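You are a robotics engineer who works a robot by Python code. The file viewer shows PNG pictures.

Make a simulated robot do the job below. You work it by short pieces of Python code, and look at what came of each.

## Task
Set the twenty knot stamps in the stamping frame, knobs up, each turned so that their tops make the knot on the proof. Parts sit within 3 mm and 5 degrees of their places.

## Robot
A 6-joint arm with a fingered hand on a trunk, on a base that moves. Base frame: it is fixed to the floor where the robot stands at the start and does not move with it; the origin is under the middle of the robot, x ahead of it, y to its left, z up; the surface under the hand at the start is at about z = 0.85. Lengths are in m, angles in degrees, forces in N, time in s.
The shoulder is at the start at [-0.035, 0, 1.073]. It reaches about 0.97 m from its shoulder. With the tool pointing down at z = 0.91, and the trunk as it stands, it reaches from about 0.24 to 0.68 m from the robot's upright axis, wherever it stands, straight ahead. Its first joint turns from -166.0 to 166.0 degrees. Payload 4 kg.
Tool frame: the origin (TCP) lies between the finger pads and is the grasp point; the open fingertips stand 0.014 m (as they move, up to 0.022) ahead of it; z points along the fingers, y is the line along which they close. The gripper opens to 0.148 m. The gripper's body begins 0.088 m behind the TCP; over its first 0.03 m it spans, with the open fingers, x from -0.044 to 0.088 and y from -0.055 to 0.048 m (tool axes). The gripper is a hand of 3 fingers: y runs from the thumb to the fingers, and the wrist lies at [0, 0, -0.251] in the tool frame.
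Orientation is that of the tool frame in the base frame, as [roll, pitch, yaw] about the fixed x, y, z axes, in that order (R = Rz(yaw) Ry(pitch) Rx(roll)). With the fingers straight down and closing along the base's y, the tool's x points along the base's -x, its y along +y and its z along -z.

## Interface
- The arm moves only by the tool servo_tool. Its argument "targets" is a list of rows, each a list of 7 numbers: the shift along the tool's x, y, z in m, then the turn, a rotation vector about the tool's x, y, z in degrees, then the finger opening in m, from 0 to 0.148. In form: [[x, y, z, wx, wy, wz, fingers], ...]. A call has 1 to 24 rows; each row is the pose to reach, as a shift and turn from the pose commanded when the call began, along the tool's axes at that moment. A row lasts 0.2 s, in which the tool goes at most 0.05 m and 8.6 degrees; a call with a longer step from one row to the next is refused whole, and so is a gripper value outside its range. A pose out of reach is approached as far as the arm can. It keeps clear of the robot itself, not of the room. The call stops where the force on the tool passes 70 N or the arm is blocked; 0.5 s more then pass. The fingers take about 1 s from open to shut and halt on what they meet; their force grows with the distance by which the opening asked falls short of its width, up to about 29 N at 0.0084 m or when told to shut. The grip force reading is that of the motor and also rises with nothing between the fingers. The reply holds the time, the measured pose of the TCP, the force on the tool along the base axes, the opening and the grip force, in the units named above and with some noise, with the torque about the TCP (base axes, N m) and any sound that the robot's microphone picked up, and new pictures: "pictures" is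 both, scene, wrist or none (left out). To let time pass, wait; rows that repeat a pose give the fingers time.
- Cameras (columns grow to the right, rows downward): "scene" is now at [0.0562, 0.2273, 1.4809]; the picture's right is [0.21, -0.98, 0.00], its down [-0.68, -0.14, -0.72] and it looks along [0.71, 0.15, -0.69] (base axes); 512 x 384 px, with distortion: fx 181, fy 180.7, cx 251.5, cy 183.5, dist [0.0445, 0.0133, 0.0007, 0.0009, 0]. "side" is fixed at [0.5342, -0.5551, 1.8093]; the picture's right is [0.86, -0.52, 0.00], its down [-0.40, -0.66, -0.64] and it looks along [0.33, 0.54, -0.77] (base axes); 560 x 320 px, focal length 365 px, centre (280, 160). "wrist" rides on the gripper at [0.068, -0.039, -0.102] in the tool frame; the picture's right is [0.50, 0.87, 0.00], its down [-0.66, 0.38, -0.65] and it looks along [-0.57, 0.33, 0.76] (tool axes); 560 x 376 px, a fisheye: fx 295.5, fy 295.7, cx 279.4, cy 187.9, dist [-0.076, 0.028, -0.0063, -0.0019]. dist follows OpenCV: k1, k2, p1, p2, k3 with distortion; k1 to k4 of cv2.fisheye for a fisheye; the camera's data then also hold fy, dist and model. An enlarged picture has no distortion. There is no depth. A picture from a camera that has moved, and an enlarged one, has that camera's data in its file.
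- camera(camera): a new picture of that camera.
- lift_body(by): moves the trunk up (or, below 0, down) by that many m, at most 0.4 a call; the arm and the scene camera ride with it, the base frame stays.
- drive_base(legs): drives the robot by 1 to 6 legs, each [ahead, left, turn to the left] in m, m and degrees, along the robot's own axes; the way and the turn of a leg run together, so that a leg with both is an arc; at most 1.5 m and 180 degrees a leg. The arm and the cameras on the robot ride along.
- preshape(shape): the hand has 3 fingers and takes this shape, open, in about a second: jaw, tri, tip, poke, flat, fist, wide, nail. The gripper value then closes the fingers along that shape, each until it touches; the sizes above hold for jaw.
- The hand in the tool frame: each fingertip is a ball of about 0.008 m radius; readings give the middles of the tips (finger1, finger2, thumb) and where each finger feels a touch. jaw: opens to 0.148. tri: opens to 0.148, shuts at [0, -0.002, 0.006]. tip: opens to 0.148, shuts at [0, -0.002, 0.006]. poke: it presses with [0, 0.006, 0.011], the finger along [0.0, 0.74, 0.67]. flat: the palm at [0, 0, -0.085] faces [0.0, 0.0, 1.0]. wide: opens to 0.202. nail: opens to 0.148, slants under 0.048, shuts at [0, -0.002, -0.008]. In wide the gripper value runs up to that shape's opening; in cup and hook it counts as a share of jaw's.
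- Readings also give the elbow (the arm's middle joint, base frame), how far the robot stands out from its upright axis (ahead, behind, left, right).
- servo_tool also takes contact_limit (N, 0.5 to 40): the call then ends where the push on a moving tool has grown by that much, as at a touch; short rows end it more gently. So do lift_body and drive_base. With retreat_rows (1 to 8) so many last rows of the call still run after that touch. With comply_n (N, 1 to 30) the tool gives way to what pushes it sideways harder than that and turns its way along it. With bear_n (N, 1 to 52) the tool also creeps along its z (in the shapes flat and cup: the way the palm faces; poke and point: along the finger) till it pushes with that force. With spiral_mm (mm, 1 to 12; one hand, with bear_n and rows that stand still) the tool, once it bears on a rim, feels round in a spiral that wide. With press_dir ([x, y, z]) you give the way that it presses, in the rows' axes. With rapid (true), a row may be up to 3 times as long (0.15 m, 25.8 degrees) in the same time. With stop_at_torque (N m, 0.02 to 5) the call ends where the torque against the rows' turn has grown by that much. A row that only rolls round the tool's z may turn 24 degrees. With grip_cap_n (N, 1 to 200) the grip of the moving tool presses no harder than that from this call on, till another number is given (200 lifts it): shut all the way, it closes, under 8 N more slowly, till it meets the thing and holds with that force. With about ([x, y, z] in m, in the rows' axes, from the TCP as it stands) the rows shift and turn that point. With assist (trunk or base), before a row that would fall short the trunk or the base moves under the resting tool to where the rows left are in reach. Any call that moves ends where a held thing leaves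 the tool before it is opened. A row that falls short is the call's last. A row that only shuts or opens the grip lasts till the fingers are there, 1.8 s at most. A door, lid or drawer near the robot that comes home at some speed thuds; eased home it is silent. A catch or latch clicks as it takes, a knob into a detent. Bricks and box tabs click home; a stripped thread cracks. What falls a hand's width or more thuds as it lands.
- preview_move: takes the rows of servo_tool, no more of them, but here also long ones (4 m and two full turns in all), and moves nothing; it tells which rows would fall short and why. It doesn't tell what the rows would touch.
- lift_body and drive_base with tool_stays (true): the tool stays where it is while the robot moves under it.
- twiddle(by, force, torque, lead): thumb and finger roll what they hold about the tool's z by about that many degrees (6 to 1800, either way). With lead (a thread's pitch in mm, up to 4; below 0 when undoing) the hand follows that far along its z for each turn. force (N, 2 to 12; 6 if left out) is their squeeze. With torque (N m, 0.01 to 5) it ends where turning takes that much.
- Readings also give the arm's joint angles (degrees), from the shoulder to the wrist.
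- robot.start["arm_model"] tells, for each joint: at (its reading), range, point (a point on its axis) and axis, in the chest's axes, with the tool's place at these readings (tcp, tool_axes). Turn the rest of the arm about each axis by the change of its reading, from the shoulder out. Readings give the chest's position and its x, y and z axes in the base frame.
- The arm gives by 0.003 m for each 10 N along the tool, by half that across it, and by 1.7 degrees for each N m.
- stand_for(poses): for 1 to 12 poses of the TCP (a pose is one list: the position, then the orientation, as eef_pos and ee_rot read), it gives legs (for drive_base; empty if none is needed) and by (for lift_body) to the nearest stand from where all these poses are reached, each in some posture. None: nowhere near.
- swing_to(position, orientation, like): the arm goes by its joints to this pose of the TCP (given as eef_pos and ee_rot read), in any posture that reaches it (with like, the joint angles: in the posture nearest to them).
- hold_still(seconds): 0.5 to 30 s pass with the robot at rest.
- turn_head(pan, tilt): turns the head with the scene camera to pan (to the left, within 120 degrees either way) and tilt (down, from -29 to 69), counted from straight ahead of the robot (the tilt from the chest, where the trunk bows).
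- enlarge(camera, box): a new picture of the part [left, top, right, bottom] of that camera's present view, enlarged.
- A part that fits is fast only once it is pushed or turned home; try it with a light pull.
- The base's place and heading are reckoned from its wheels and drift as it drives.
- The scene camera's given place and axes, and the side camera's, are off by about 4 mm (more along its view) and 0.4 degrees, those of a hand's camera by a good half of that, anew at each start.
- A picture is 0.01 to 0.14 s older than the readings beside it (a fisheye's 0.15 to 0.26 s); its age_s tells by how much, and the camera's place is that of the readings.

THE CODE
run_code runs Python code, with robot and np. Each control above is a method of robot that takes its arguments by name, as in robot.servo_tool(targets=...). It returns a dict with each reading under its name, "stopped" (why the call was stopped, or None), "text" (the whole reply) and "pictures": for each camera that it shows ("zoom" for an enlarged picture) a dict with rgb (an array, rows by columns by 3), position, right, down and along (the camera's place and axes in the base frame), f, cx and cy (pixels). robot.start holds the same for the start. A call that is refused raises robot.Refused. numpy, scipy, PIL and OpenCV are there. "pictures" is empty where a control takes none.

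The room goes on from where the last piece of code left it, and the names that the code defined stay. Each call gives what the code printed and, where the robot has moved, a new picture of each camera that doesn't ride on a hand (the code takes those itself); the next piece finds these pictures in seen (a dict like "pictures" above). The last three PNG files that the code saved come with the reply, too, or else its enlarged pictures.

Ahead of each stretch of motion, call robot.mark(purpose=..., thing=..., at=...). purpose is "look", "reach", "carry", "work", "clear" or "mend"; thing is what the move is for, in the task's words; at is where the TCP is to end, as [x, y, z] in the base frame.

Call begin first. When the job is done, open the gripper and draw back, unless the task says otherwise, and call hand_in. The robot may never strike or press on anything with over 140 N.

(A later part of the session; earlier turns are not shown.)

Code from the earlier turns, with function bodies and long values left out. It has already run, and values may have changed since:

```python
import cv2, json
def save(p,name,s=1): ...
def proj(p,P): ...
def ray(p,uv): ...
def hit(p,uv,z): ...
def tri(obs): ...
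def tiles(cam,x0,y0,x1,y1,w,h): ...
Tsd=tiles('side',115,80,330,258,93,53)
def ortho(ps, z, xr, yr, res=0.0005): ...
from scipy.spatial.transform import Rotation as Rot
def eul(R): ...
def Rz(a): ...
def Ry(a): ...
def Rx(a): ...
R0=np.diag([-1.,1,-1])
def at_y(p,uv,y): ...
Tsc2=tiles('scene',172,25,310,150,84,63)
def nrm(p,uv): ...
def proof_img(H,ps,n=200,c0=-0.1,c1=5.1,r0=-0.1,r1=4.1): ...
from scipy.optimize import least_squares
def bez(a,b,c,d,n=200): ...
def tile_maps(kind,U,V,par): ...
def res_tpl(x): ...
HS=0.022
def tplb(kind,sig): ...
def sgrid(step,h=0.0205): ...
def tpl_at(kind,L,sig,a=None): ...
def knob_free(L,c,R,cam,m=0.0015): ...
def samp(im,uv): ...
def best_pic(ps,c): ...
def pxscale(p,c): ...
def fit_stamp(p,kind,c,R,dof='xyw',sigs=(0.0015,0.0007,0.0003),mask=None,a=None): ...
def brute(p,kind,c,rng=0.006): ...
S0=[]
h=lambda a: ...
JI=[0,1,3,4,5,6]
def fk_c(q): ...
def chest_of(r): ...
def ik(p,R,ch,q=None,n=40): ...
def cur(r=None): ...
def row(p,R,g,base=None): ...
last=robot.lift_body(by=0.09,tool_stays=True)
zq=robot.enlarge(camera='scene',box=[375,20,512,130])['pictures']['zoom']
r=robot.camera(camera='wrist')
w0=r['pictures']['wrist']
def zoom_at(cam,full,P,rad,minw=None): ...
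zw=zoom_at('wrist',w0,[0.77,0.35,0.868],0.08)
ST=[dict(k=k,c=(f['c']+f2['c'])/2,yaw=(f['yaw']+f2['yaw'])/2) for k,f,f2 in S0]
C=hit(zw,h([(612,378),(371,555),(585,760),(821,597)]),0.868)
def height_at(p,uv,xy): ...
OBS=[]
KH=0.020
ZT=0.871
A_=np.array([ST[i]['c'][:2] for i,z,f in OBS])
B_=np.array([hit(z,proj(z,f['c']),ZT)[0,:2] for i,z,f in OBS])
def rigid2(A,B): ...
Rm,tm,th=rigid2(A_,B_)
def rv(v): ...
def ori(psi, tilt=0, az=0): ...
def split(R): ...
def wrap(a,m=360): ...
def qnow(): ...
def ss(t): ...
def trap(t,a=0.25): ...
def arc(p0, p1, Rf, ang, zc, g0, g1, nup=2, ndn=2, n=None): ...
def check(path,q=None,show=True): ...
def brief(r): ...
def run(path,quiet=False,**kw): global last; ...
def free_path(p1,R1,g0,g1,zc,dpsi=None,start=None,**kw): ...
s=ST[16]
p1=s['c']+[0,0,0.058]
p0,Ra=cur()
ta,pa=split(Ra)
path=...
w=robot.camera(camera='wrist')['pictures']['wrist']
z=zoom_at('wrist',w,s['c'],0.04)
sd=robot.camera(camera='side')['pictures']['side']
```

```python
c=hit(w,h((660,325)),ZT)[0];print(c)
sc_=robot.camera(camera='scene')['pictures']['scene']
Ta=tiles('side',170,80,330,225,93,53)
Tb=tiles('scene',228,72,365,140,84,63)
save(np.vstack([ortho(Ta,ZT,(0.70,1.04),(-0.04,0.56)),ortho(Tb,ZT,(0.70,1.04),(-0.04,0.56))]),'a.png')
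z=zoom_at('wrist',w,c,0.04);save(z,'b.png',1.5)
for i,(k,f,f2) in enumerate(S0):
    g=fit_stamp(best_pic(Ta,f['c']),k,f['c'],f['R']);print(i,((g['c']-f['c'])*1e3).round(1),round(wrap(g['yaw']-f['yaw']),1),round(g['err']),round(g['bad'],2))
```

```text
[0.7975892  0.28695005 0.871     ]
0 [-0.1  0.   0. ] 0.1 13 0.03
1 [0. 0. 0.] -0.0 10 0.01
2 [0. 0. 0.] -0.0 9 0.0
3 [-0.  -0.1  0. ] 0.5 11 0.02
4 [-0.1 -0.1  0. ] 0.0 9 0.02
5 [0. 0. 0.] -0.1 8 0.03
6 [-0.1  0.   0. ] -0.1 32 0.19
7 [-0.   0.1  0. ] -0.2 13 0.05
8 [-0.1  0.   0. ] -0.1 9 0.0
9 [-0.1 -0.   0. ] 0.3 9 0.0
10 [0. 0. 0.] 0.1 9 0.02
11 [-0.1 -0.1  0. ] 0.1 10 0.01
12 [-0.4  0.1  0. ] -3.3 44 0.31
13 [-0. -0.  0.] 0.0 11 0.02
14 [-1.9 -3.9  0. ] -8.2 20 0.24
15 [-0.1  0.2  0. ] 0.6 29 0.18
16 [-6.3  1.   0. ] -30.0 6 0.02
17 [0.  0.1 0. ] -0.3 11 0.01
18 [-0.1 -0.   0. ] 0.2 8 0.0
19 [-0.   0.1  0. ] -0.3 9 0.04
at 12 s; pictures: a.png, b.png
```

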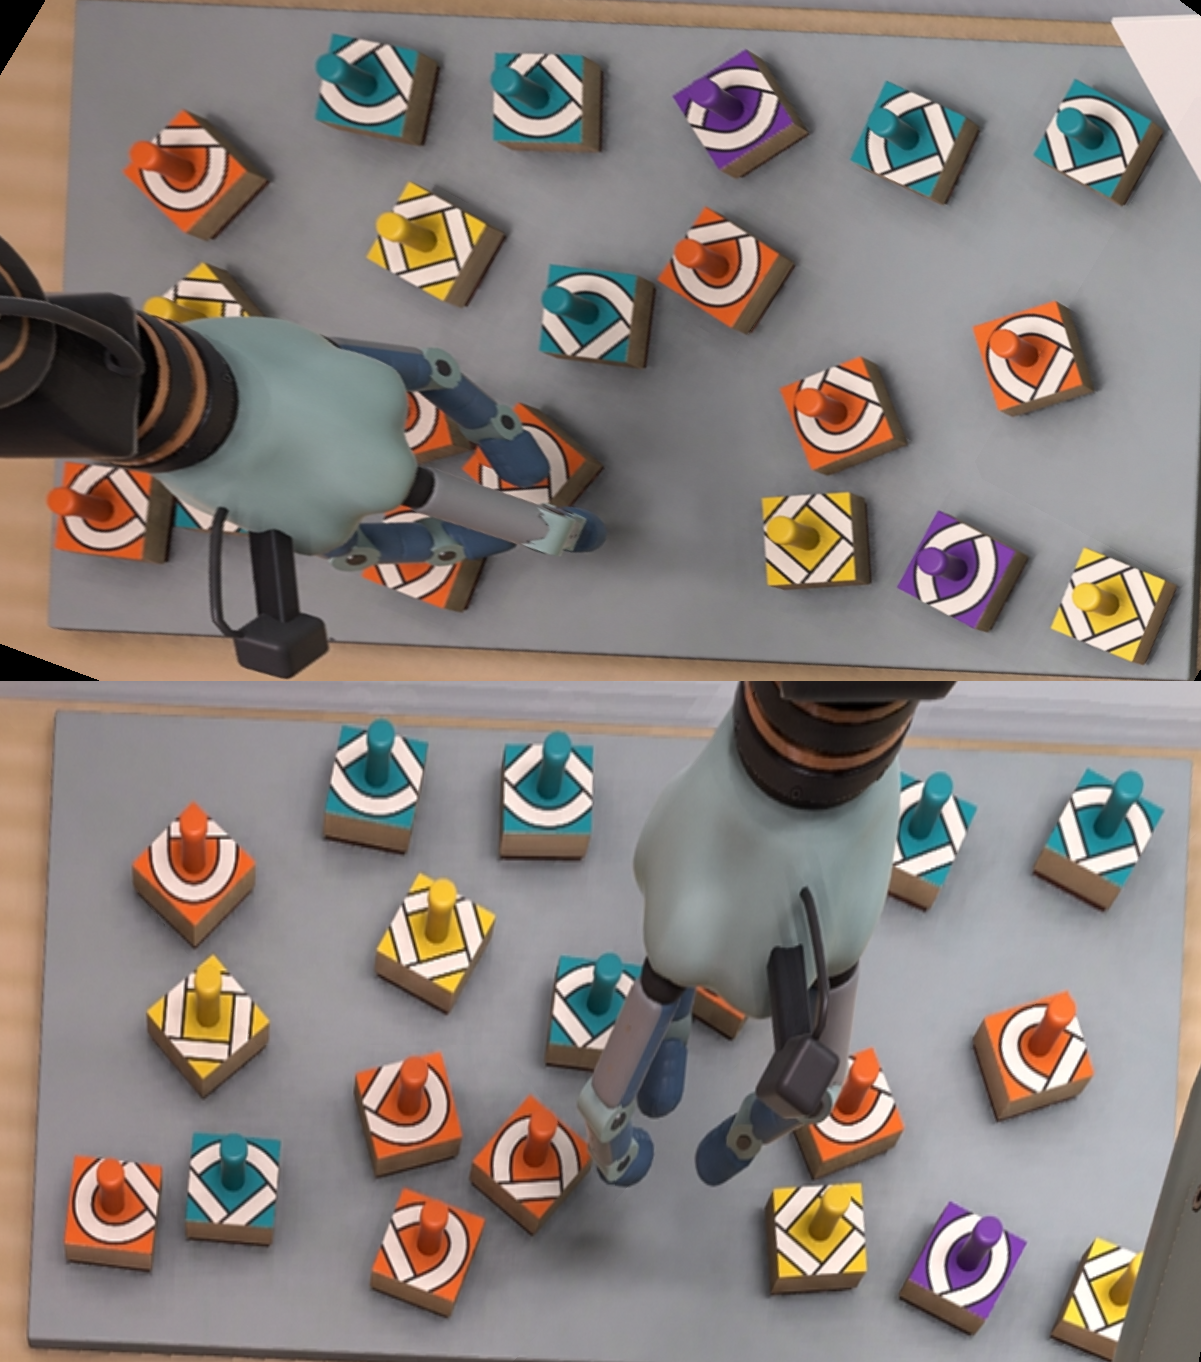

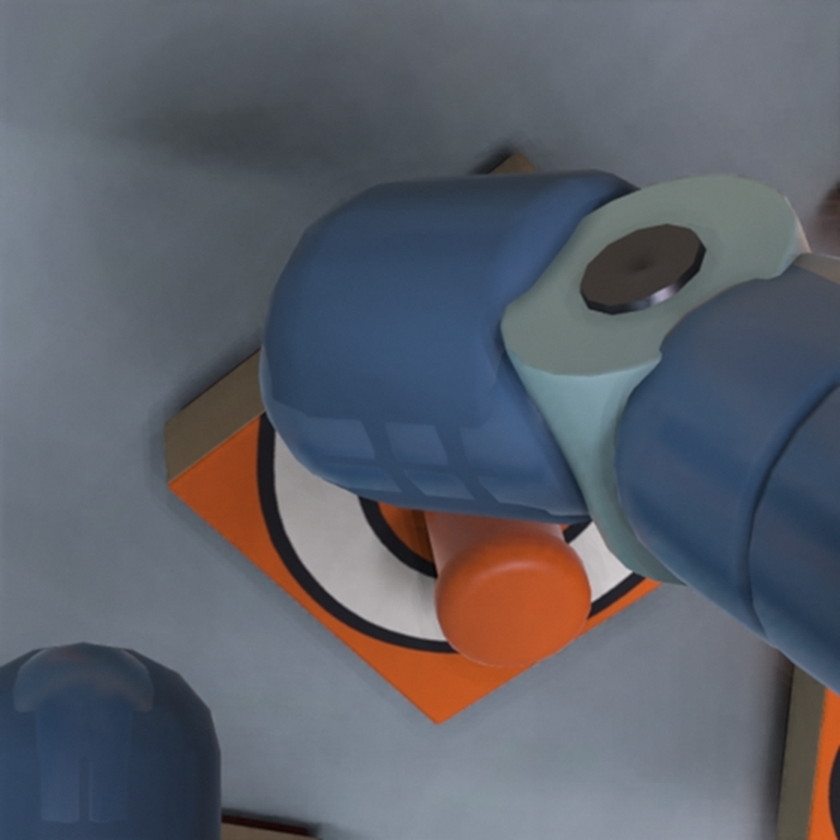

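```python
def tool_ray(p,uv,r=None):
    p0,Rc=cur(r);return Rc.T@(p['position']-p0),ray(p,uv)@Rc
for nm,az,pts,sg in (('f1',30,[(718,267),(838,340)],1),('th',-90,[(402,280),(255,328)],-1)):
    er=np.array([np.cos(np.radians(az)),np.sin(np.radians(az)),0]);nn=sg*np.array([er[1],-er[0],0])
    o,d=tool_ray(w,h(pts))
    for dd in d:
        X=o+dd*((0.0105-o@nn)/(dd@nn));print(nm,'r',round(X@er,4),'z',round(X[2],4))
p=best_pic(Tb,np.array([0.797,0.293,ZT]));c,R,sc=brute(p,'O',np.array([0.797,0.293,ZT]),0.008);f=fit_stamp(p,'O',c,R);print(f)
for i in (8,12,15):
    s=ST[i];g=fit_stamp(best_pic(Tb,s['c']),s['k'],s['c'],Rz(s['yaw']));print(i,((g['c']-s['c'])*1e3).round(1),round(wrap(g['yaw']-s['yaw']),1),g['err'])
for i in (17,18,9,7,10,14,13):
    s=ST[i];z=zoom_at('wrist',w,s['c'],0.04);g=fit_stamp(z,s['k'],s['c'],Rz(s['yaw']),'xywa');OBS.append((i,z,g));print(i,((g['c']-s['c'])*1e3).round(1),round(wrap(g['yaw']-s['yaw']),1),round(g['a'],5),round(g['err']),g['bad'])
save(z,'a.png')
```

```text
f1 r 0.0379 z -0.014
f1 r 0.0499 z -0.0426
th r 0.0373 z -0.0177
th r 0.0548 z -0.0426
{'c': array([0.80296953, 0.29296555, 0.871     ]), 'R': array([[ 0.7584473 ,  0.65173437,  0.        ],
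       [-0.65173437,  0.7584473 ,  0.        ],
       [ 0.        ,  0.        ,  1.        ]]), 'a': 0.0243, 'err': 12.578241436194272, 'bad': 0.003692188107267781, 'n': 5146, 'yaw': -40.67249380600493}
8 [-1.6 -3.9  0. ] 0.1 26.185651403630075
12 [-1.4 -4.3  0. ] -0.2 11.993614083194805
15 [-1.1 -3.9  0. ] -0.2 12.963694440764126
17 [-1.9  2.3  0. ] -0.1 0.02397 6 0.019670814933761542
18 [-1.9  2.8  0. ] -0.2 0.0243 4 0.014675907052588666
9 [-2.9  1.7  0. ] -0.2 0.02424 5 0.01669285153181461
7 [-3.1  0.3  0. ] -0.0 0.02392 5 0.0004038772213247173
10 [-2.8  2.8  0. ] -0.1 0.02426 6 0.005692972124067531
14 [-1.8 -0.6  0. ] 0.0 0.02405 6 0.022317932654659357
13 [-1.5 -1.2  0. ] 0.0 0.02413 6 0.02364929821188233
at 12 s; pictures: a.png
```

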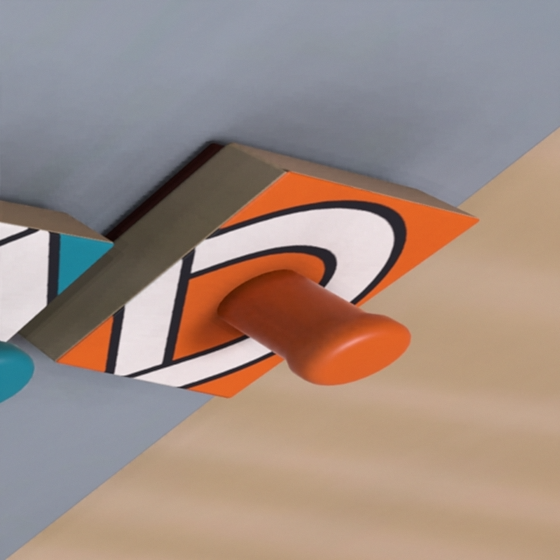

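```python
SQ=np.array([[1,1,0],[1,-1,0],[-1,-1,0],[-1,1,0]])*0.8
def camM(p): return Rot.from_matrix(np.stack([p['right'],p['down'],p['along']],1)).as_matrix()
def corr(p,x):
    q=dict(p);M=camM(p);q['position']=p['position']+M@np.array(x[:3])*1e-3;M=M@rv(x[3:6]);q['right'],q['down'],q['along']=M.T;return q
def lite(p): return {k:v for k,v in p.items() if k!='rgb'}
BO=[] # (group, view id, stamp id, camera, corner pixels, sigma m)
def add_obs(grp,view,i,p,f,sig=0.0002): BO.append((grp,view,i,lite(p),proj(p,f['c']+(SQ*f['a'])@f['R'].T),sig))
for i,(k,f,f2) in enumerate(S0):
    if i!=16: add_obs('side',None,i,best_pic(Tsd,f['c']),f); add_obs('scene',None,i,best_pic(Tsc2,f['c']),f2)
for n,(i,z,f) in enumerate(OBS):
    if i!=16: add_obs('wrist',0 if n<13 else 1,i,z,f)
def bundle(show=True):
    views=sorted({o[1] for o in BO if o[1] is not None});x0=np.zeros(60+5+18+6*len(views))
    for i,s in enumerate(ST): x0[3*i:3*i+3]=[s['c'][0]*1e3,s['c'][1]*1e3,s['yaw']]
    x0[60]=ZT*1e3;x0[61:65]=24.3;gi={'wrist':65,'side':71,'scene':77}
    def res(x):
        out=[];cache={}
        for grp,v,i,p,uv,sig in BO:
            key=(grp,v)
            if key not in cache:
                xx=x[gi[grp]:gi[grp]+6]+(x[83+6*views.index(v):][:6] if v is not None else 0);cache[key]=corr(p,xx)
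            q=dict(cache[key]);q.update(f=p['f'],cx=p['cx'],cy=p['cy'])
            P=np.r_[x[3*i:3*i+2],x[60]]*1e-3+(SQ*x[61+'OTPY'.index(ST[i]['k'])]*1e-3)@Rz(x[3*i+2]).T
            out.append(((proj(q,P)-uv)/p['f']*((P[0]-q['position'])@q['along'])/sig).ravel())
        pr=np.r_[[50]*60,10,[1]*4,[1.5]*3,[.2]*3,[8]*3,[.6]*3,[8]*3,[.6]*3,([.3]*3+[.08]*3)*len(views)]
        return np.r_[np.concatenate(out),(x-x0)/pr]
    f=least_squares(res,x0,loss='soft_l1',max_nfev=15);x=f.x;sd=np.sqrt(np.diag(np.linalg.inv(f.jac.T@f.jac)))
    if show: print('rms',f.fun.std().round(2),'z',x[60].round(2),sd[60].round(2),'a',x[61:65].round(2),'\nwrist',x[65:71].round(2),sd[65:71].round(2),'\nside',x[71:77].round(2),'scene',x[77:83].round(2),'\nviews',x[83:].reshape(-1,6).round(2).tolist())
    return x
X=bundle()
d=np.array([[X[3*i]/1e3-s['c'][0],X[3*i+1]/1e3-s['c'][1]] for i,s in enumerate(ST)]);print((d*1e3).round(1).tolist())
```

```text
rms 3.27 z 870.88 1.68 a [24.34 24.28 24.31 24.24] 
wrist [-0.13  0.11  0.03 -0.1  -0.04  0.  ] [1.29 1.37 1.4  0.15 0.13 0.14] 
side [ 0.04  0.06 -0.09 -0.08 -0.09 -0.23] scene [ 0.01  0.12 -0.08 -0.12 -0.   -0.16] 
views [[-0.04, 0.0, 0.13, 0.11, 0.07, 0.07], [-0.09, 0.11, -0.1, -0.22, -0.11, -0.07]]
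[[0.0, -0.1], [-0.0, -0.1], [-0.0, -0.1], [-0.0, 0.1], [-0.0, 0.1], [-0.0, 0.1], [0.0, -0.0], [0.0, -0.0], [0.0, 0.0], [-0.0, 0.1], [-0.0, 0.1], [0.0, 0.1], [0.0, -0.0], [0.1, -0.1], [0.0, -0.1], [0.0, -0.0], [0.0, 0.0], [0.0, 0.1], [0.0, 0.1], [-0.0, 0.0]]
at 12 s; pictures: none, as the robot has not moved
```

```python
def gn(res,x0,it=5,rob=2.0,eps=1e-3):
    x=np.array(x0,float)
    for _ in range(it):
        r=res(x);J=np.stack([(res(x+e*eps)-r)/eps for e in np.eye(len(x))],-1)
        W=np.ones(len(r));dx=np.zeros(len(x))
        for k in range(6):
            dx=-np.linalg.lstsq(J*W[:,None],r*W,rcond=None)[0];W=(1+((r+J@dx)/rob)**2)**-0.5
        x=x+dx
        if abs(dx).max()<0.005:break
    return x,res(x),J
def bundle(show=True):
    views=sorted({o[1] for o in BO if o[1] is not None});x0=np.zeros(60+5+18+6*len(views))
    for i,s in enumerate(ST): x0[3*i:3*i+3]=[s['c'][0]*1e3,s['c'][1]*1e3,s['yaw']]
    x0[60]=ZT*1e3;x0[61:65]=24.3;gi={'wrist':65,'side':71,'scene':77}
    def res(x):
        out=[];cache={}
        for grp,v,i,p,uv,sig in BO:
            key=(grp,v)
            if key not in cache:
                xx=x[gi[grp]:gi[grp]+6]+(x[83+6*views.index(v):][:6] if v is not None else 0);cache[key]=corr(p,xx)
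            q=dict(cache[key]);q.update(f=p['f'],cx=p['cx'],cy=p['cy'])
            P=np.r_[x[3*i:3*i+2],x[60]]*1e-3+(SQ*x[61+'OTPY'.index(ST[i]['k'])]*1e-3)@Rz(x[3*i+2]).T
            out.append(((proj(q,P)-uv)/p['f']*((P[0]-q['position'])@q['along'])/sig).ravel())
        pr=np.r_[[50]*60,10,[1]*4,[1.5]*3,[.2]*3,[8]*3,[.6]*3,[8]*3,[.6]*3,([.3]*3+[.08]*3)*len(views)]
        return np.r_[np.concatenate(out),(x-x0)/pr]
    x,r,J=gn(res,x0,3);sd=np.sqrt(np.diag(np.linalg.inv(J.T@J)))
    if show: print('rms',r.std().round(2),'z',x[60].round(2),sd[60].round(2),'a',x[61:65].round(2),'\nwrist',x[65:71].round(2),sd[65:71].round(2),'\nside',x[71:77].round(2),'scene',x[77:83].round(2),'\nviews',x[83:].reshape(-1,6).round(2).tolist())
    return x
X=bundle()
d=np.array([[X[3*i]/1e3-s['c'][0],X[3*i+1]/1e3-s['c'][1]] for i,s in enumerate(ST)]);print((d*1e3).round(1).tolist())
```

```text
rms 0.32 z 868.89 1.55 a [24.5  24.42 24.57 24.26] 
wrist [-1.79  0.58  0.75  0.09  0.15  0.05] [1.07 1.26 1.33 0.06 0.11 0.12] 
side [  4.58   2.44 -11.56  -0.06  -0.23  -0.19] scene [ 3.28  7.38 -4.47 -0.01 -0.15 -0.23] 
views [[0.02, 0.11, 0.15, 0.08, 0.08, 0.08], [-0.08, -0.08, -0.12, -0.06, -0.04, -0.07]]
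[[0.7, 0.8], [0.8, 0.4], [0.7, 0.1], [0.6, -0.1], [0.5, -0.4], [0.4, -0.6], [0.4, 0.8], [0.5, 0.4], [0.3, 0.2], [0.4, -0.1], [0.1, -0.5], [0.1, -0.2], [0.2, 0.5], [0.2, 1.0], [0.1, 0.8], [0.1, 0.5], [0.0, 0.0], [-0.0, -0.1], [-0.1, -0.4], [-0.3, -0.6]]
at 12 s; pictures: none, as the robot has not moved
```

```python
def apply_bundle(X,skip=()):
    global ZT,WX,AK
    ZT=X[60]/1e3;WX=X[65:71].copy();AK=dict(zip('OTPY',X[61:65]/1e3))
    for i,s in enumerate(ST):
        if i not in skip: s['c']=np.r_[X[3*i:3*i+2]/1e3,ZT];s['yaw']=X[3*i+2]
apply_bundle(X);ST[16]['c']=np.array([0.8045,0.2973,ZT]);ST[16]['yaw']=-40.5
def wfull(): return corr(robot.camera(camera='wrist')['pictures']['wrist'],WX)
def wzoom(w,P,rad):
    z=zoom_at('wrist',w,P,rad);q=corr(z,WX);q['raw']=lite(z);return q
def fingers(r=None,tips=None):
    tips=np.array((r or last)['fingertips'] if tips is None else tips);caps=[]
    for t in tips:
        rr=np.hypot(t[0],t[1]);e=np.array([t[0]/rr,t[1]/rr,0]);Z=np.array([0,0,1.])
        dip=e*(0.0355+(rr-0.017)*0.75)+Z*-0.015;pip=e*(0.050+(rr-0.017)*0.55)+Z*-0.043;mcp=e*0.036+Z*-0.095
        caps+=[(t,dip,0.0085,0.011),(dip,pip,0.011,0.011),(pip,mcp,0.011,0.012)]
    return caps
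def fmask(p,extra=0.002):
    p0,Rc=cur();caps=fingers();H,W=p['rgb'].shape[:2];m=np.zeros((H,W),np.uint8)
    for a,b,ra,rb in caps:
        for t in np.linspace(0,1,8):
            P=p0+Rc@(a+(b-a)*t);dep=(P-p['position'])@p['along']
            if dep>0.02:
                uv=proj(p,P)[0];cv2.circle(m,(int(uv[0]),int(uv[1])),int(p['f']*(ra+(rb-ra)*min(1,2*t)+extra)/dep),1,-1)
    dist=cv2.distanceTransform(1-m,cv2.DIST_L2,3)
    def mk(P,uv,sig): return dist[np.clip(uv[:,1].astype(int),0,H-1),np.clip(uv[:,0].astype(int),0,W-1)]>1.2*sig*pxscale(p,P[0])
    mk.m=m;return mk
def draw_stamp(im,p,c,R,col=(0,255,0)):
    uv=proj(p,c+(SQ/0.8*HS)@R.T);cv2.polylines(im,[np.round(uv*16).astype(np.int32)],True,col,1,cv2.LINE_AA,4)
    uv=proj(p,[c,c+R[:,2]*KH]);cv2.polylines(im,[np.round(uv*16).astype(np.int32)],False,col,1,cv2.LINE_AA,4)
def overlay(p,fits,mk=None):
    im=p['rgb'].copy()
    if mk is not None: cv2.drawContours(im,cv2.findContours(mk.m,cv2.RETR_LIST,cv2.CHAIN_APPROX_SIMPLE)[0],-1,(255,0,255),1)
    for f in fits: draw_stamp(im,p,f['c'],f['R'])
    return im
def line(p1,R1,g0,g1,n,start=None):
    p0,Ra=start or cur();d=Rot.from_matrix(R1@Ra.T).as_rotvec(degrees=True)
    return [(p0+(p1-p0)*trap(k/n),rv(d*trap(k/n))@Ra,g0+(g1-g0)*k/n) for k in range(1,n+1)]
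s=ST[16]
robot.mark(purpose='reach',thing='orange knot stamp',at=list(s['c']+[0,0,0.02]))
run(line(s['c']+[0,0,0.046],ori(-26),0.03,0.038,4));print(last['fingertips'])
w=wfull();z=wzoom(w,s['c'],0.04);mk=fmask(z);f=fit_stamp(z,'O',s['c'],Rz(s['yaw']),mask=mk,a=AK['O']);print(f,(f['c']-s['c'])*1e3)
save(overlay(z,[f],mk),'a.png',1.5);save(w,'b.png',1.5)
```

```text
{'t': 13.0, 'eef_pos': [0.8045, 0.2963, 0.9155], 'ee_rot': [-179.8, -0.2, 154.3], 'contact_force': [-0.9, -0.5, 0.1], 'grip_width': 0.0367, 'gripper_force': 0.1, 'joint angles': [-4.4, 52.7, 0.0, 69.3, -0.5, 54.1, -59.4], 'stopped': None} []
[[0.0235, 0.0138, 0.006], [-0.0227, 0.0131, 0.0063], [0.0004, -0.0267, 0.0056]]
{'c': array([0.80375112, 0.29854133, 0.86889213]), 'R': array([[ 0.7582438 ,  0.65197111,  0.        ],
       [-0.65197111,  0.7582438 ,  0.        ],
       [ 0.        ,  0.        ,  1.        ]]), 'a': np.float64(0.02450084889441094), 'err': 18.965085675123458, 'bad': 0.1573548668703623, 'n': 4582, 'yaw': -40.69038082224136} [-0.74888315  1.24133183  0.        ]
at 13 s; pictures: scene, side, a.png, b.png
```

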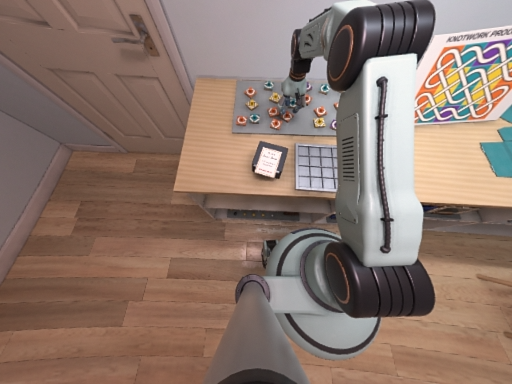

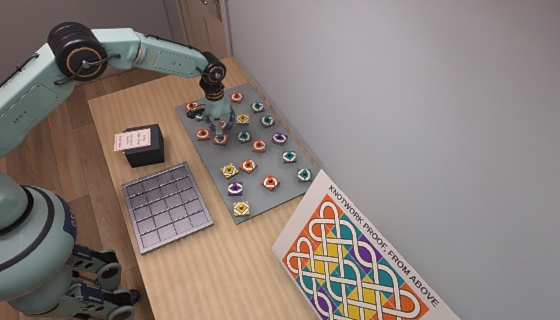

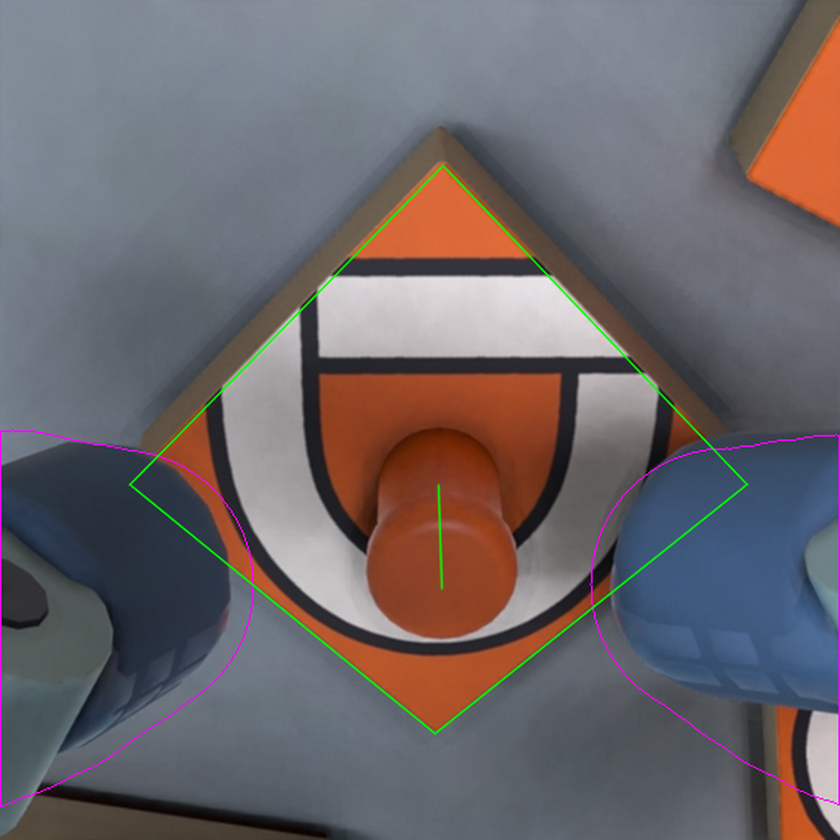

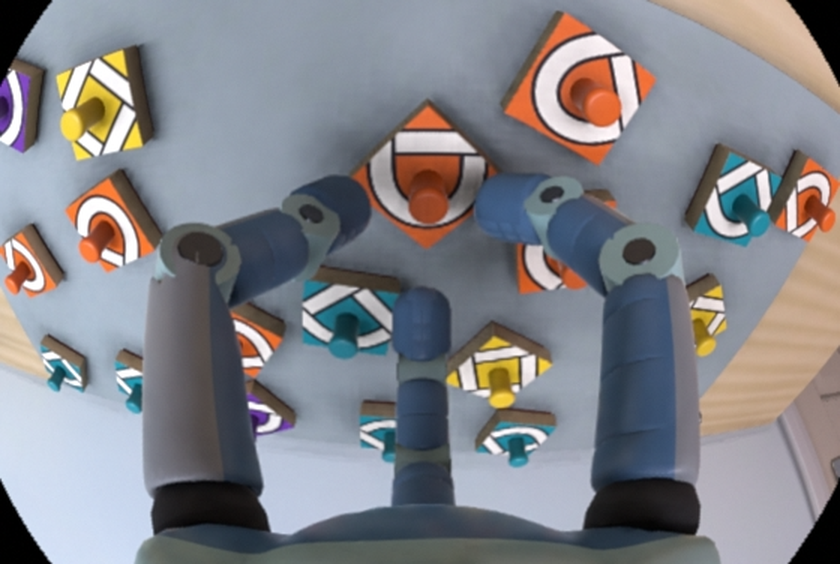

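```python
gq=np.linspace(-0.021,0.021,6);RB=np.array([(a,b) for a in gq for b in gq])
def fit_stamp(p,kind,c,R,dof='xyw',sigs=(0.0015,0.0007,0.0003),mask=None,a=None,prior=None):
    c=np.array(c,float);R=R.copy();aa=a or AK[kind]
    for sig in sigs:
        im=cv2.GaussianBlur(p['rgb'].astype(np.float32),(0,0),max(sig*pxscale(p,c),0.3))
        L=sgrid(max(sig*0.7,0.0005),HS-0.0006-1.5*sig); L=L[knob_free(L,c,R,p['position'],0.0008+sig)]
        uv=proj(p,c+L@R.T);H,W_=im.shape[:2];ok=(uv[:,0]>1)&(uv[:,0]<W_-2)&(uv[:,1]>1)&(uv[:,1]<H-2)
        if mask is not None: ok&=mask(c+L@R.T,uv,sig)
        L=L[ok]
        if len(L)<60: return dict(c=c,R=R,a=aa,err=999.,bad=1.,n=len(L),yaw=0.,con=0.)
        sg=np.hypot(sig,0.00015);A0=tpl_at(kind,L,sg,aa)
        B=np.exp(-((L[:,None,:2]-RB)**2).sum(-1)/(2*0.007**2));B/=B.sum(1)[:,None]
        def pose(x):
            d=dict(zip(dof,x)); g=lambda k:d.get(k,0.)
            return c+np.array([g('x'),g('y'),g('z')])*1e-3,rv([g('r'),g('p'),g('w')])@R,aa+g('a')*1e-3
        def get(x):
            cc,RR,a_=pose(x);return samp(im,proj(p,cc+L@RR.T)),(tpl_at(kind,L,sg,a_) if 'a' in dof else A0)
        W=np.ones(len(L));G=np.ones(len(L));x=np.zeros(len(dof))
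        for it in range(8):
            I,A=get(x)
            for k in range(2):
                co=np.linalg.lstsq(A*(G*W)[:,None],I*W[:,None],rcond=None)[0];M=A@co
                mm=(M*M).sum(1)*W*W;lam=mm.sum()*(3e-4 if sig<0.001 else 3e-3)
                g=np.linalg.solve(B.T@(B*mm[:,None])+lam*np.eye(len(RB)),B.T@(((I-M)*M).sum(1)*W*W));G=1+B@g
            e=np.linalg.norm(I-M*G[:,None],axis=1);s=max(np.median(e)*3,25)
            if it: W=1/np.sqrt(1+(e/s)**4)
            def res(x):
                I,A=get(x);return ((I-(A@co)*G[:,None])*W[:,None]).ravel()
            r0=res(x);J=np.stack([(res(x+d*0.05)-res(x-d*0.05))/0.1 for d in np.eye(len(x))],-1)
            dx=-np.linalg.lstsq(J,r0,rcond=None)[0];x=x+np.clip(dx*1.1,-3,3)
            if it>1 and abs(dx).max()<0.01:break
        c,R,aa=pose(x)
    return dict(c=c,R=R,a=aa,err=float(np.median(e)),bad=float((e>60).mean()),n=len(L),yaw=float(np.degrees(np.arctan2(R[1,0],R[0,0]))),con=float(co[0].mean()))
def show(f,tag=''): print(tag,f['c'].round(4),'yaw',round(f['yaw'],1),'n',(np.degrees(f['R'][:2,2])).round(1),'a',round(f['a']*1e3,2),'err',round(f['err']),round(f['bad'],2),f['n'],round(f['con']))
f=fit_stamp(z,'O',s['c'],Rz(s['yaw']),mask=mk);show(f)
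show(fit_stamp(z,'O',f['c'],f['R'],'xyzrpw',sigs=(0.0007,0.0003),mask=mk))
def raw_obs(view,i,z,f): BO.append(('wrist',view,i,z['raw'],proj(z,f['c']+(SQ*f['a'])@f['R'].T),0.0002))
raw_obs(2,16,z,fit_stamp(z,'O',f['c'],f['R'],'xywa',mask=mk))
ims=[]
for i in (15,17,11,8,7,14,10,2):
    s_=ST[i];zz=wzoom(w,s_['c']+[0,0,0.005],0.04);g=fit_stamp(zz,s_['k'],s_['c'],Rz(s_['yaw']),'xywa',mask=fmask(zz));show(g,(i,((g['c']-s_['c'])*1e3).round(1)))
    if g['bad']<0.05 and g['n']>2500: raw_obs(2,i,zz,g)
    im=overlay(zz,[g])
    for hh in (0.018,):
        t=np.linspace(0,6.3,40);cv2.polylines(im,[np.round(proj(zz,g['c']+np.stack([0.0055*np.cos(t),0.0055*np.sin(t),hh+0*t],-1))).astype(np.int32)],True,(0,0,255),1)
    ims.append(im)
save(np.vstack([np.hstack(ims[:3]),np.hstack(ims[4:7])]),'a.png')
X=bundle()
```

```text
[0.8037 0.2986 0.8689] yaw -40.5 n [0. 0.] a 24.5 err 5 0.0 4586 137
 [0.8038 0.2986 0.8689] yaw -40.6 n [-0.1  0.3] a 24.5 err 5 0.0 4580 137
(15, array([-0.7,  1.4,  0. ])) [0.7592 0.3515 0.8689] yaw -111.2 n [0. 0.] a 24.46 err 5 0.0 5316 185
(17, array([-1. ,  1.2,  0. ])) [0.7664 0.1545 0.8689] yaw 3.8 n [0. 0.] a 24.28 err 7 0.0 5124 203
(11, array([-0.9,  1. ,  0. ])) [0.8298 0.1407 0.8689] yaw 111.2 n [0. 0.] a 24.55 err 5 0.0 5083 209
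(8, array([-0.7,  1.2,  0. ])) [0.8801 0.2663 0.8689] yaw -7.0 n [0. 0.] a 24.46 err 4 0.0 4962 166
(7, array([-0.6,  1.3,  0. ])) [0.916  0.3481 0.8689] yaw 60.8 n [0. 0.] a 24.27 err 5 0.0 4602 194
(14, array([-0.7,  1.3,  0. ])) [0.7916 0.4501 0.8689] yaw -4.9 n [0. 0.] a 24.35 err 3 0.01 5139 184
(10, array([-0.9,  0.5,  0. ])) [0.8596 0.044  0.8689] yaw 17.6 n [0. 0.] a 24.57 err 5 0.0 5191 206
(2, array([-0.3,  1.1,  0. ])) [0.9887 0.2918 0.8689] yaw 178.9 n [0. 0.] a 24.46 err 3 0.0 2174 193
rms 0.37 z 868.93 1.5 a [24.48 24.4  24.56 24.24] 
wrist [-1.12  0.56  0.83  0.11  0.29 -0.05] [1.   1.25 1.31 0.05 0.1  0.11] 
side [ 5.54  1.72 -9.7  -0.05 -0.33 -0.29] scene [ 3.85  7.35 -4.35 -0.03 -0.2  -0.35] 
views [[0.01, 0.09, 0.13, 0.07, 0.05, 0.09], [0.28, -0.32, -0.39, -0.07, -0.08, -0.06], [-1.23, 0.2, 0.2, 0.01, 0.06, -0.02]]
at 13 s; pictures: a.png
```

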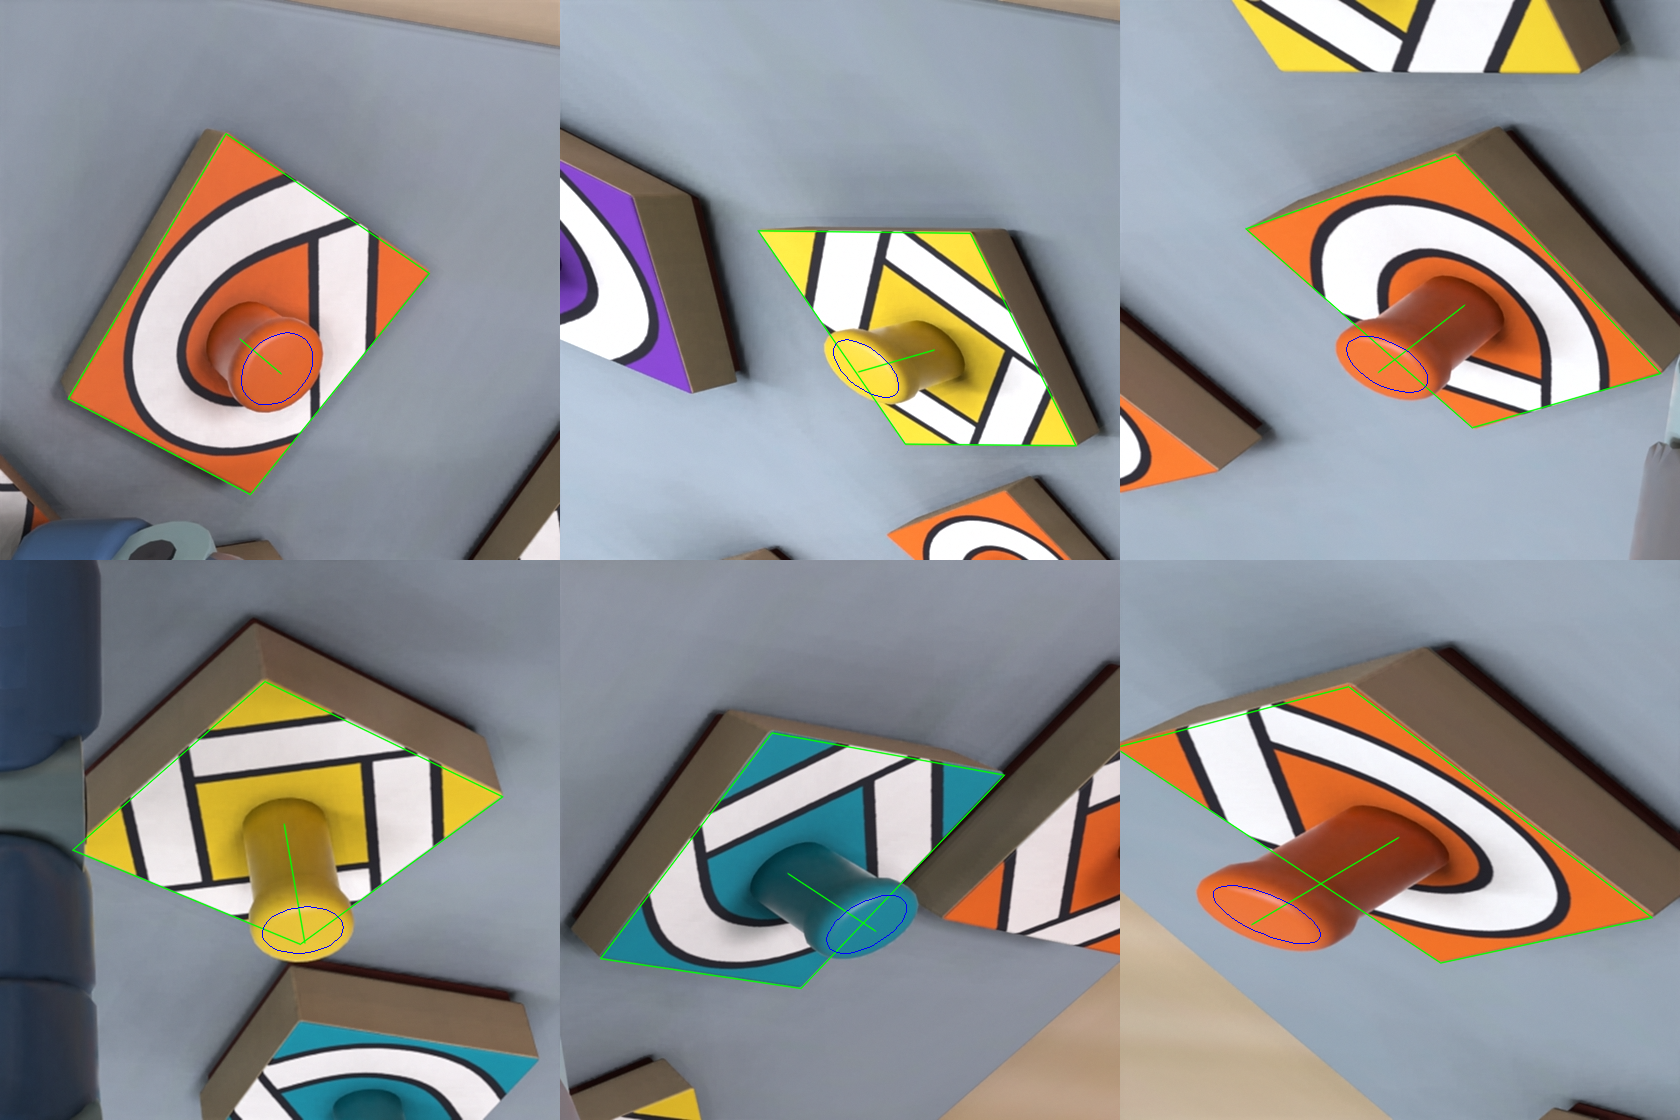

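```python
KH=0.018
c16=f['c'].copy()
pg=c16+[0,0,0.0175];Rg=ori(-26)
run(line(pg,Rg,0.037,0.030,3),contact_limit=6)
if not last['stopped']:
    last=robot.servo_tool(targets=[[0,0,0,0,0,0,0.0]],grip_cap_n=10);print(last['text'])
    w=wfull();z=wzoom(w,c16,0.036);mk=fmask(z);f=fit_stamp(z,'O',c16,Rz(-40.5),mask=mk);show(f)
    f6=fit_stamp(z,'O',f['c'],f['R'],'xyzrpw',sigs=(0.0007,0.0003),mask=mk);show(f6)
    p0,Rc=cur();print('in tool',(Rc.T@(f6['c']-p0)*1e3).round(1))
    save(overlay(z,[f6],mk),'a.png',1.5)
    sd=robot.camera(camera='side')['pictures']['side'];save(zoom_at('side',sd,c16+[0,0,0.02],0.06),'b.png',2)
```

```text
{'t': 14.6, 'eef_pos': [0.8053, 0.3, 0.8886], 'ee_rot': [179.8, 0.3, 153.9], 'contact_force': [-0.4, 0.6, 4.1], 'grip_width': 0.0289, 'gripper_force': 0.1, 'joint angles': [-4.7, 55.0, 0.0, 69.6, -0.4, 50.8, -58.8], 'stopped': None} ['touch: [[0.0203, 0.0089, 0.0151], [-0.0205, 0.0089, 0.0151], -]']
t: 15.3
eef_pos: [0.8037, 0.2979, 0.8892]
ee_rot: [-180.0, 0.4, 153.7]
contact_force: [-0.7, -1.4, 3.4]
mean force: [-0.81, -0.19, 4.52]
ft_torque: [-0.04, 0.03, 0.01]
grip_width: 0.0134
gripper_force: 0.0
shape: jaw
fingertips: [[0.0122, 0.0086, 0.0062], [-0.0123, 0.0077, 0.0065], [-0.0001, -0.0165, 0.006]]
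touch: [[0.0145, 0.004, 0.014], [-0.0117, 0.0066, 0.0159], [0.0025, -0.0145, 0.0135]]
joint angles: [-4.6, 55.0, 0.0, 69.6, -0.6, 50.8, -58.7]
elbow: [0.5112, 0.2766, 1.3275]
joints allow a turn about the tool's z of: [230.0, -110.0]
trunk travel left (down, up): [-0.315, 0.002]
robot x, y, heading: [0.1802, 0.2455, 0.3]
stands out: [0.684, 0.26, 0.334, 0.26]
chest position: [0.1413, 0.2458, 1.1696]
chest axes: [[0.9973, 0.0028, -0.0729], [-0.0028, 1.0, 0.0002], [0.0729, 0.0, 0.9973]]
head pan, tilt: [-0.1, 68.7]
stops so far: 1
 [0.8028 0.294  0.8689] yaw -40.5 n [0. 0.] a 24.5 err 5 0.03 1829 131
 [0.8027 0.2937 0.869 ] yaw -42.0 n [0.5 3. ] a 24.5 err 5 0.04 1845 132
in tool [-0.8 -4.2 20.2]
at 15 s; pictures: scene, side, a.png, b.png
```

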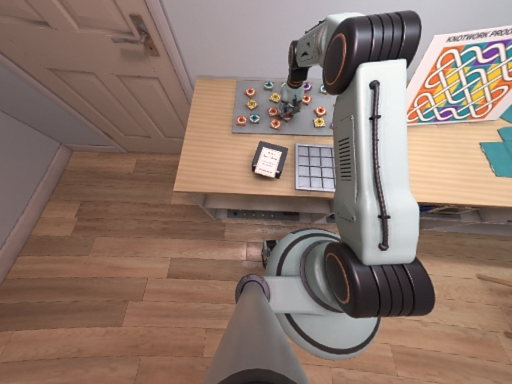

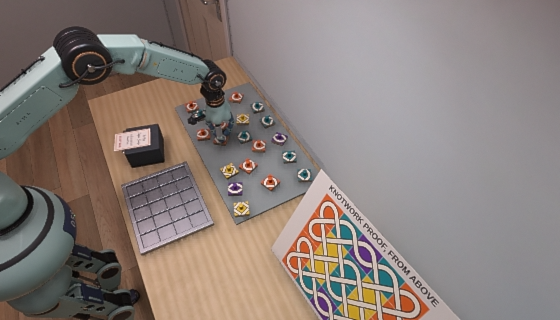

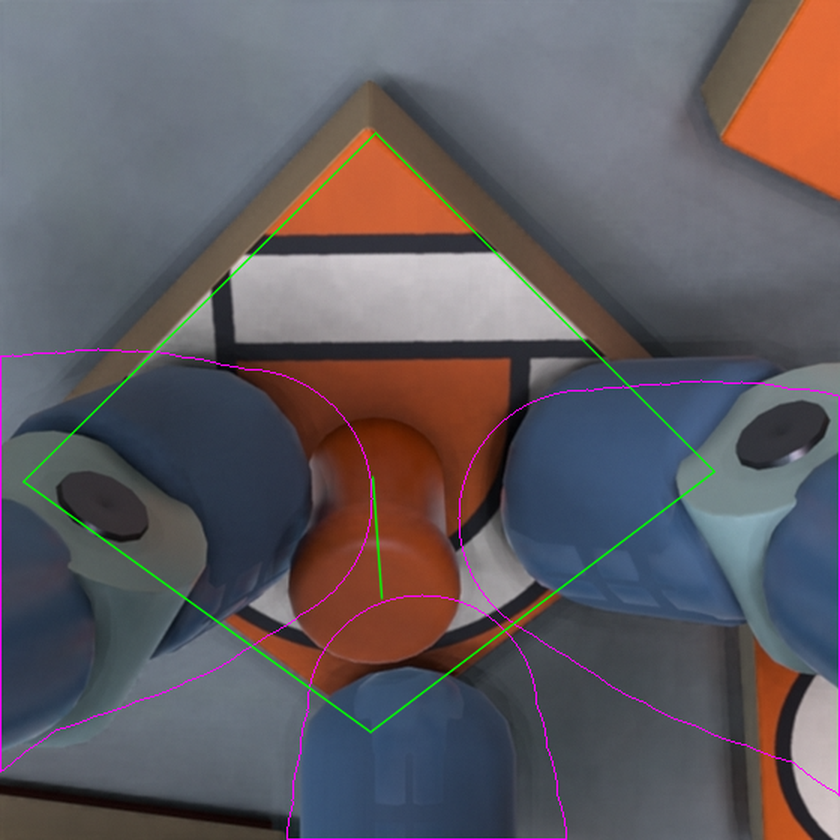

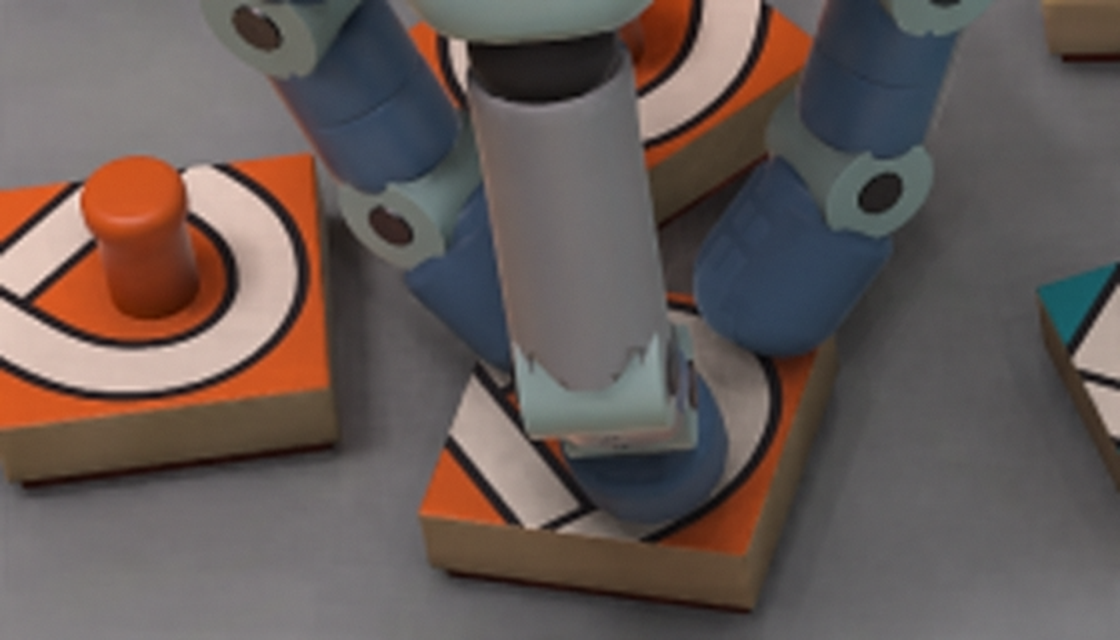

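```python
print(z.get('age_s'))
w=wfull();z_=wzoom(w,c16,0.036);print(z_.get('age_s'),np.abs(z_['rgb'].astype(int)-z['rgb']).mean())
last=robot.servo_tool(targets=[[0,0,-0.0025,0,0,0,0.0]]*2);print(last['text'])
w=wfull();z=wzoom(w,c16,0.036);mk=fmask(z);f=fit_stamp(z,'O',c16,Rz(-40.5),mask=mk);show(f)
f6=fit_stamp(z,'O',f['c'],f['R'],'xyzrpw',sigs=(0.0007,0.0003),mask=mk);show(f6)
p0,Rc=cur();print('in tool',(Rc.T@(f6['c']-p0)*1e3).round(1))
save(np.hstack([z_['rgb'],overlay(z,[f6],mk)]),'a.png',1.4)
```

```text
0.213
0.213 4.431937712585034
t: 16.2
eef_pos: [0.8047, 0.3011, 0.8888]
ee_rot: [179.9, 0.3, 153.9]
contact_force: [0.8, -0.1, -0.8]
ft_torque: [-0.01, 0.02, 0.01]
grip_width: 0.0095
gripper_force: 7.0
shape: jaw
fingertips: [[0.0078, 0.0048, 0.0068], [-0.0056, 0.0034, 0.0046], [-0.0001, -0.0165, 0.006]]
touch: [[0.0049, 0.001, 0.0068], [-0.0006, -0.0014, 0.0052], [0.0012, -0.0114, 0.0065]]
joint angles: [-4.7, 54.9, 0.0, 69.7, -0.5, 50.8, -58.7]
elbow: [0.5126, 0.2732, 1.3253]
joints allow a turn about the tool's z of: [230.0, -110.0]
trunk travel left (down, up): [-0.315, 0.002]
robot x, y, heading: [0.1802, 0.2455, 0.3]
stands out: [0.678, 0.26, 0.335, 0.26]
chest position: [0.1418, 0.2461, 1.1695]
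chest axes: [[0.9973, 0.0029, -0.0734], [-0.0029, 1.0, 0.0], [0.0734, 0.0002, 0.9973]]
head pan, tilt: [-0.1, 68.7]
stops so far: 1
 [0.804  0.2962 0.8689] yaw -41.7 n [0. 0.] a 24.5 err 4 0.05 1744 123
 [0.803  0.2955 0.8703] yaw -45.0 n [1.6 6.2] a 24.5 err 5 0.05 1761 124
in tool [-0.9 -5.8 18.5]
at 16 s; pictures: scene, side, a.png
```

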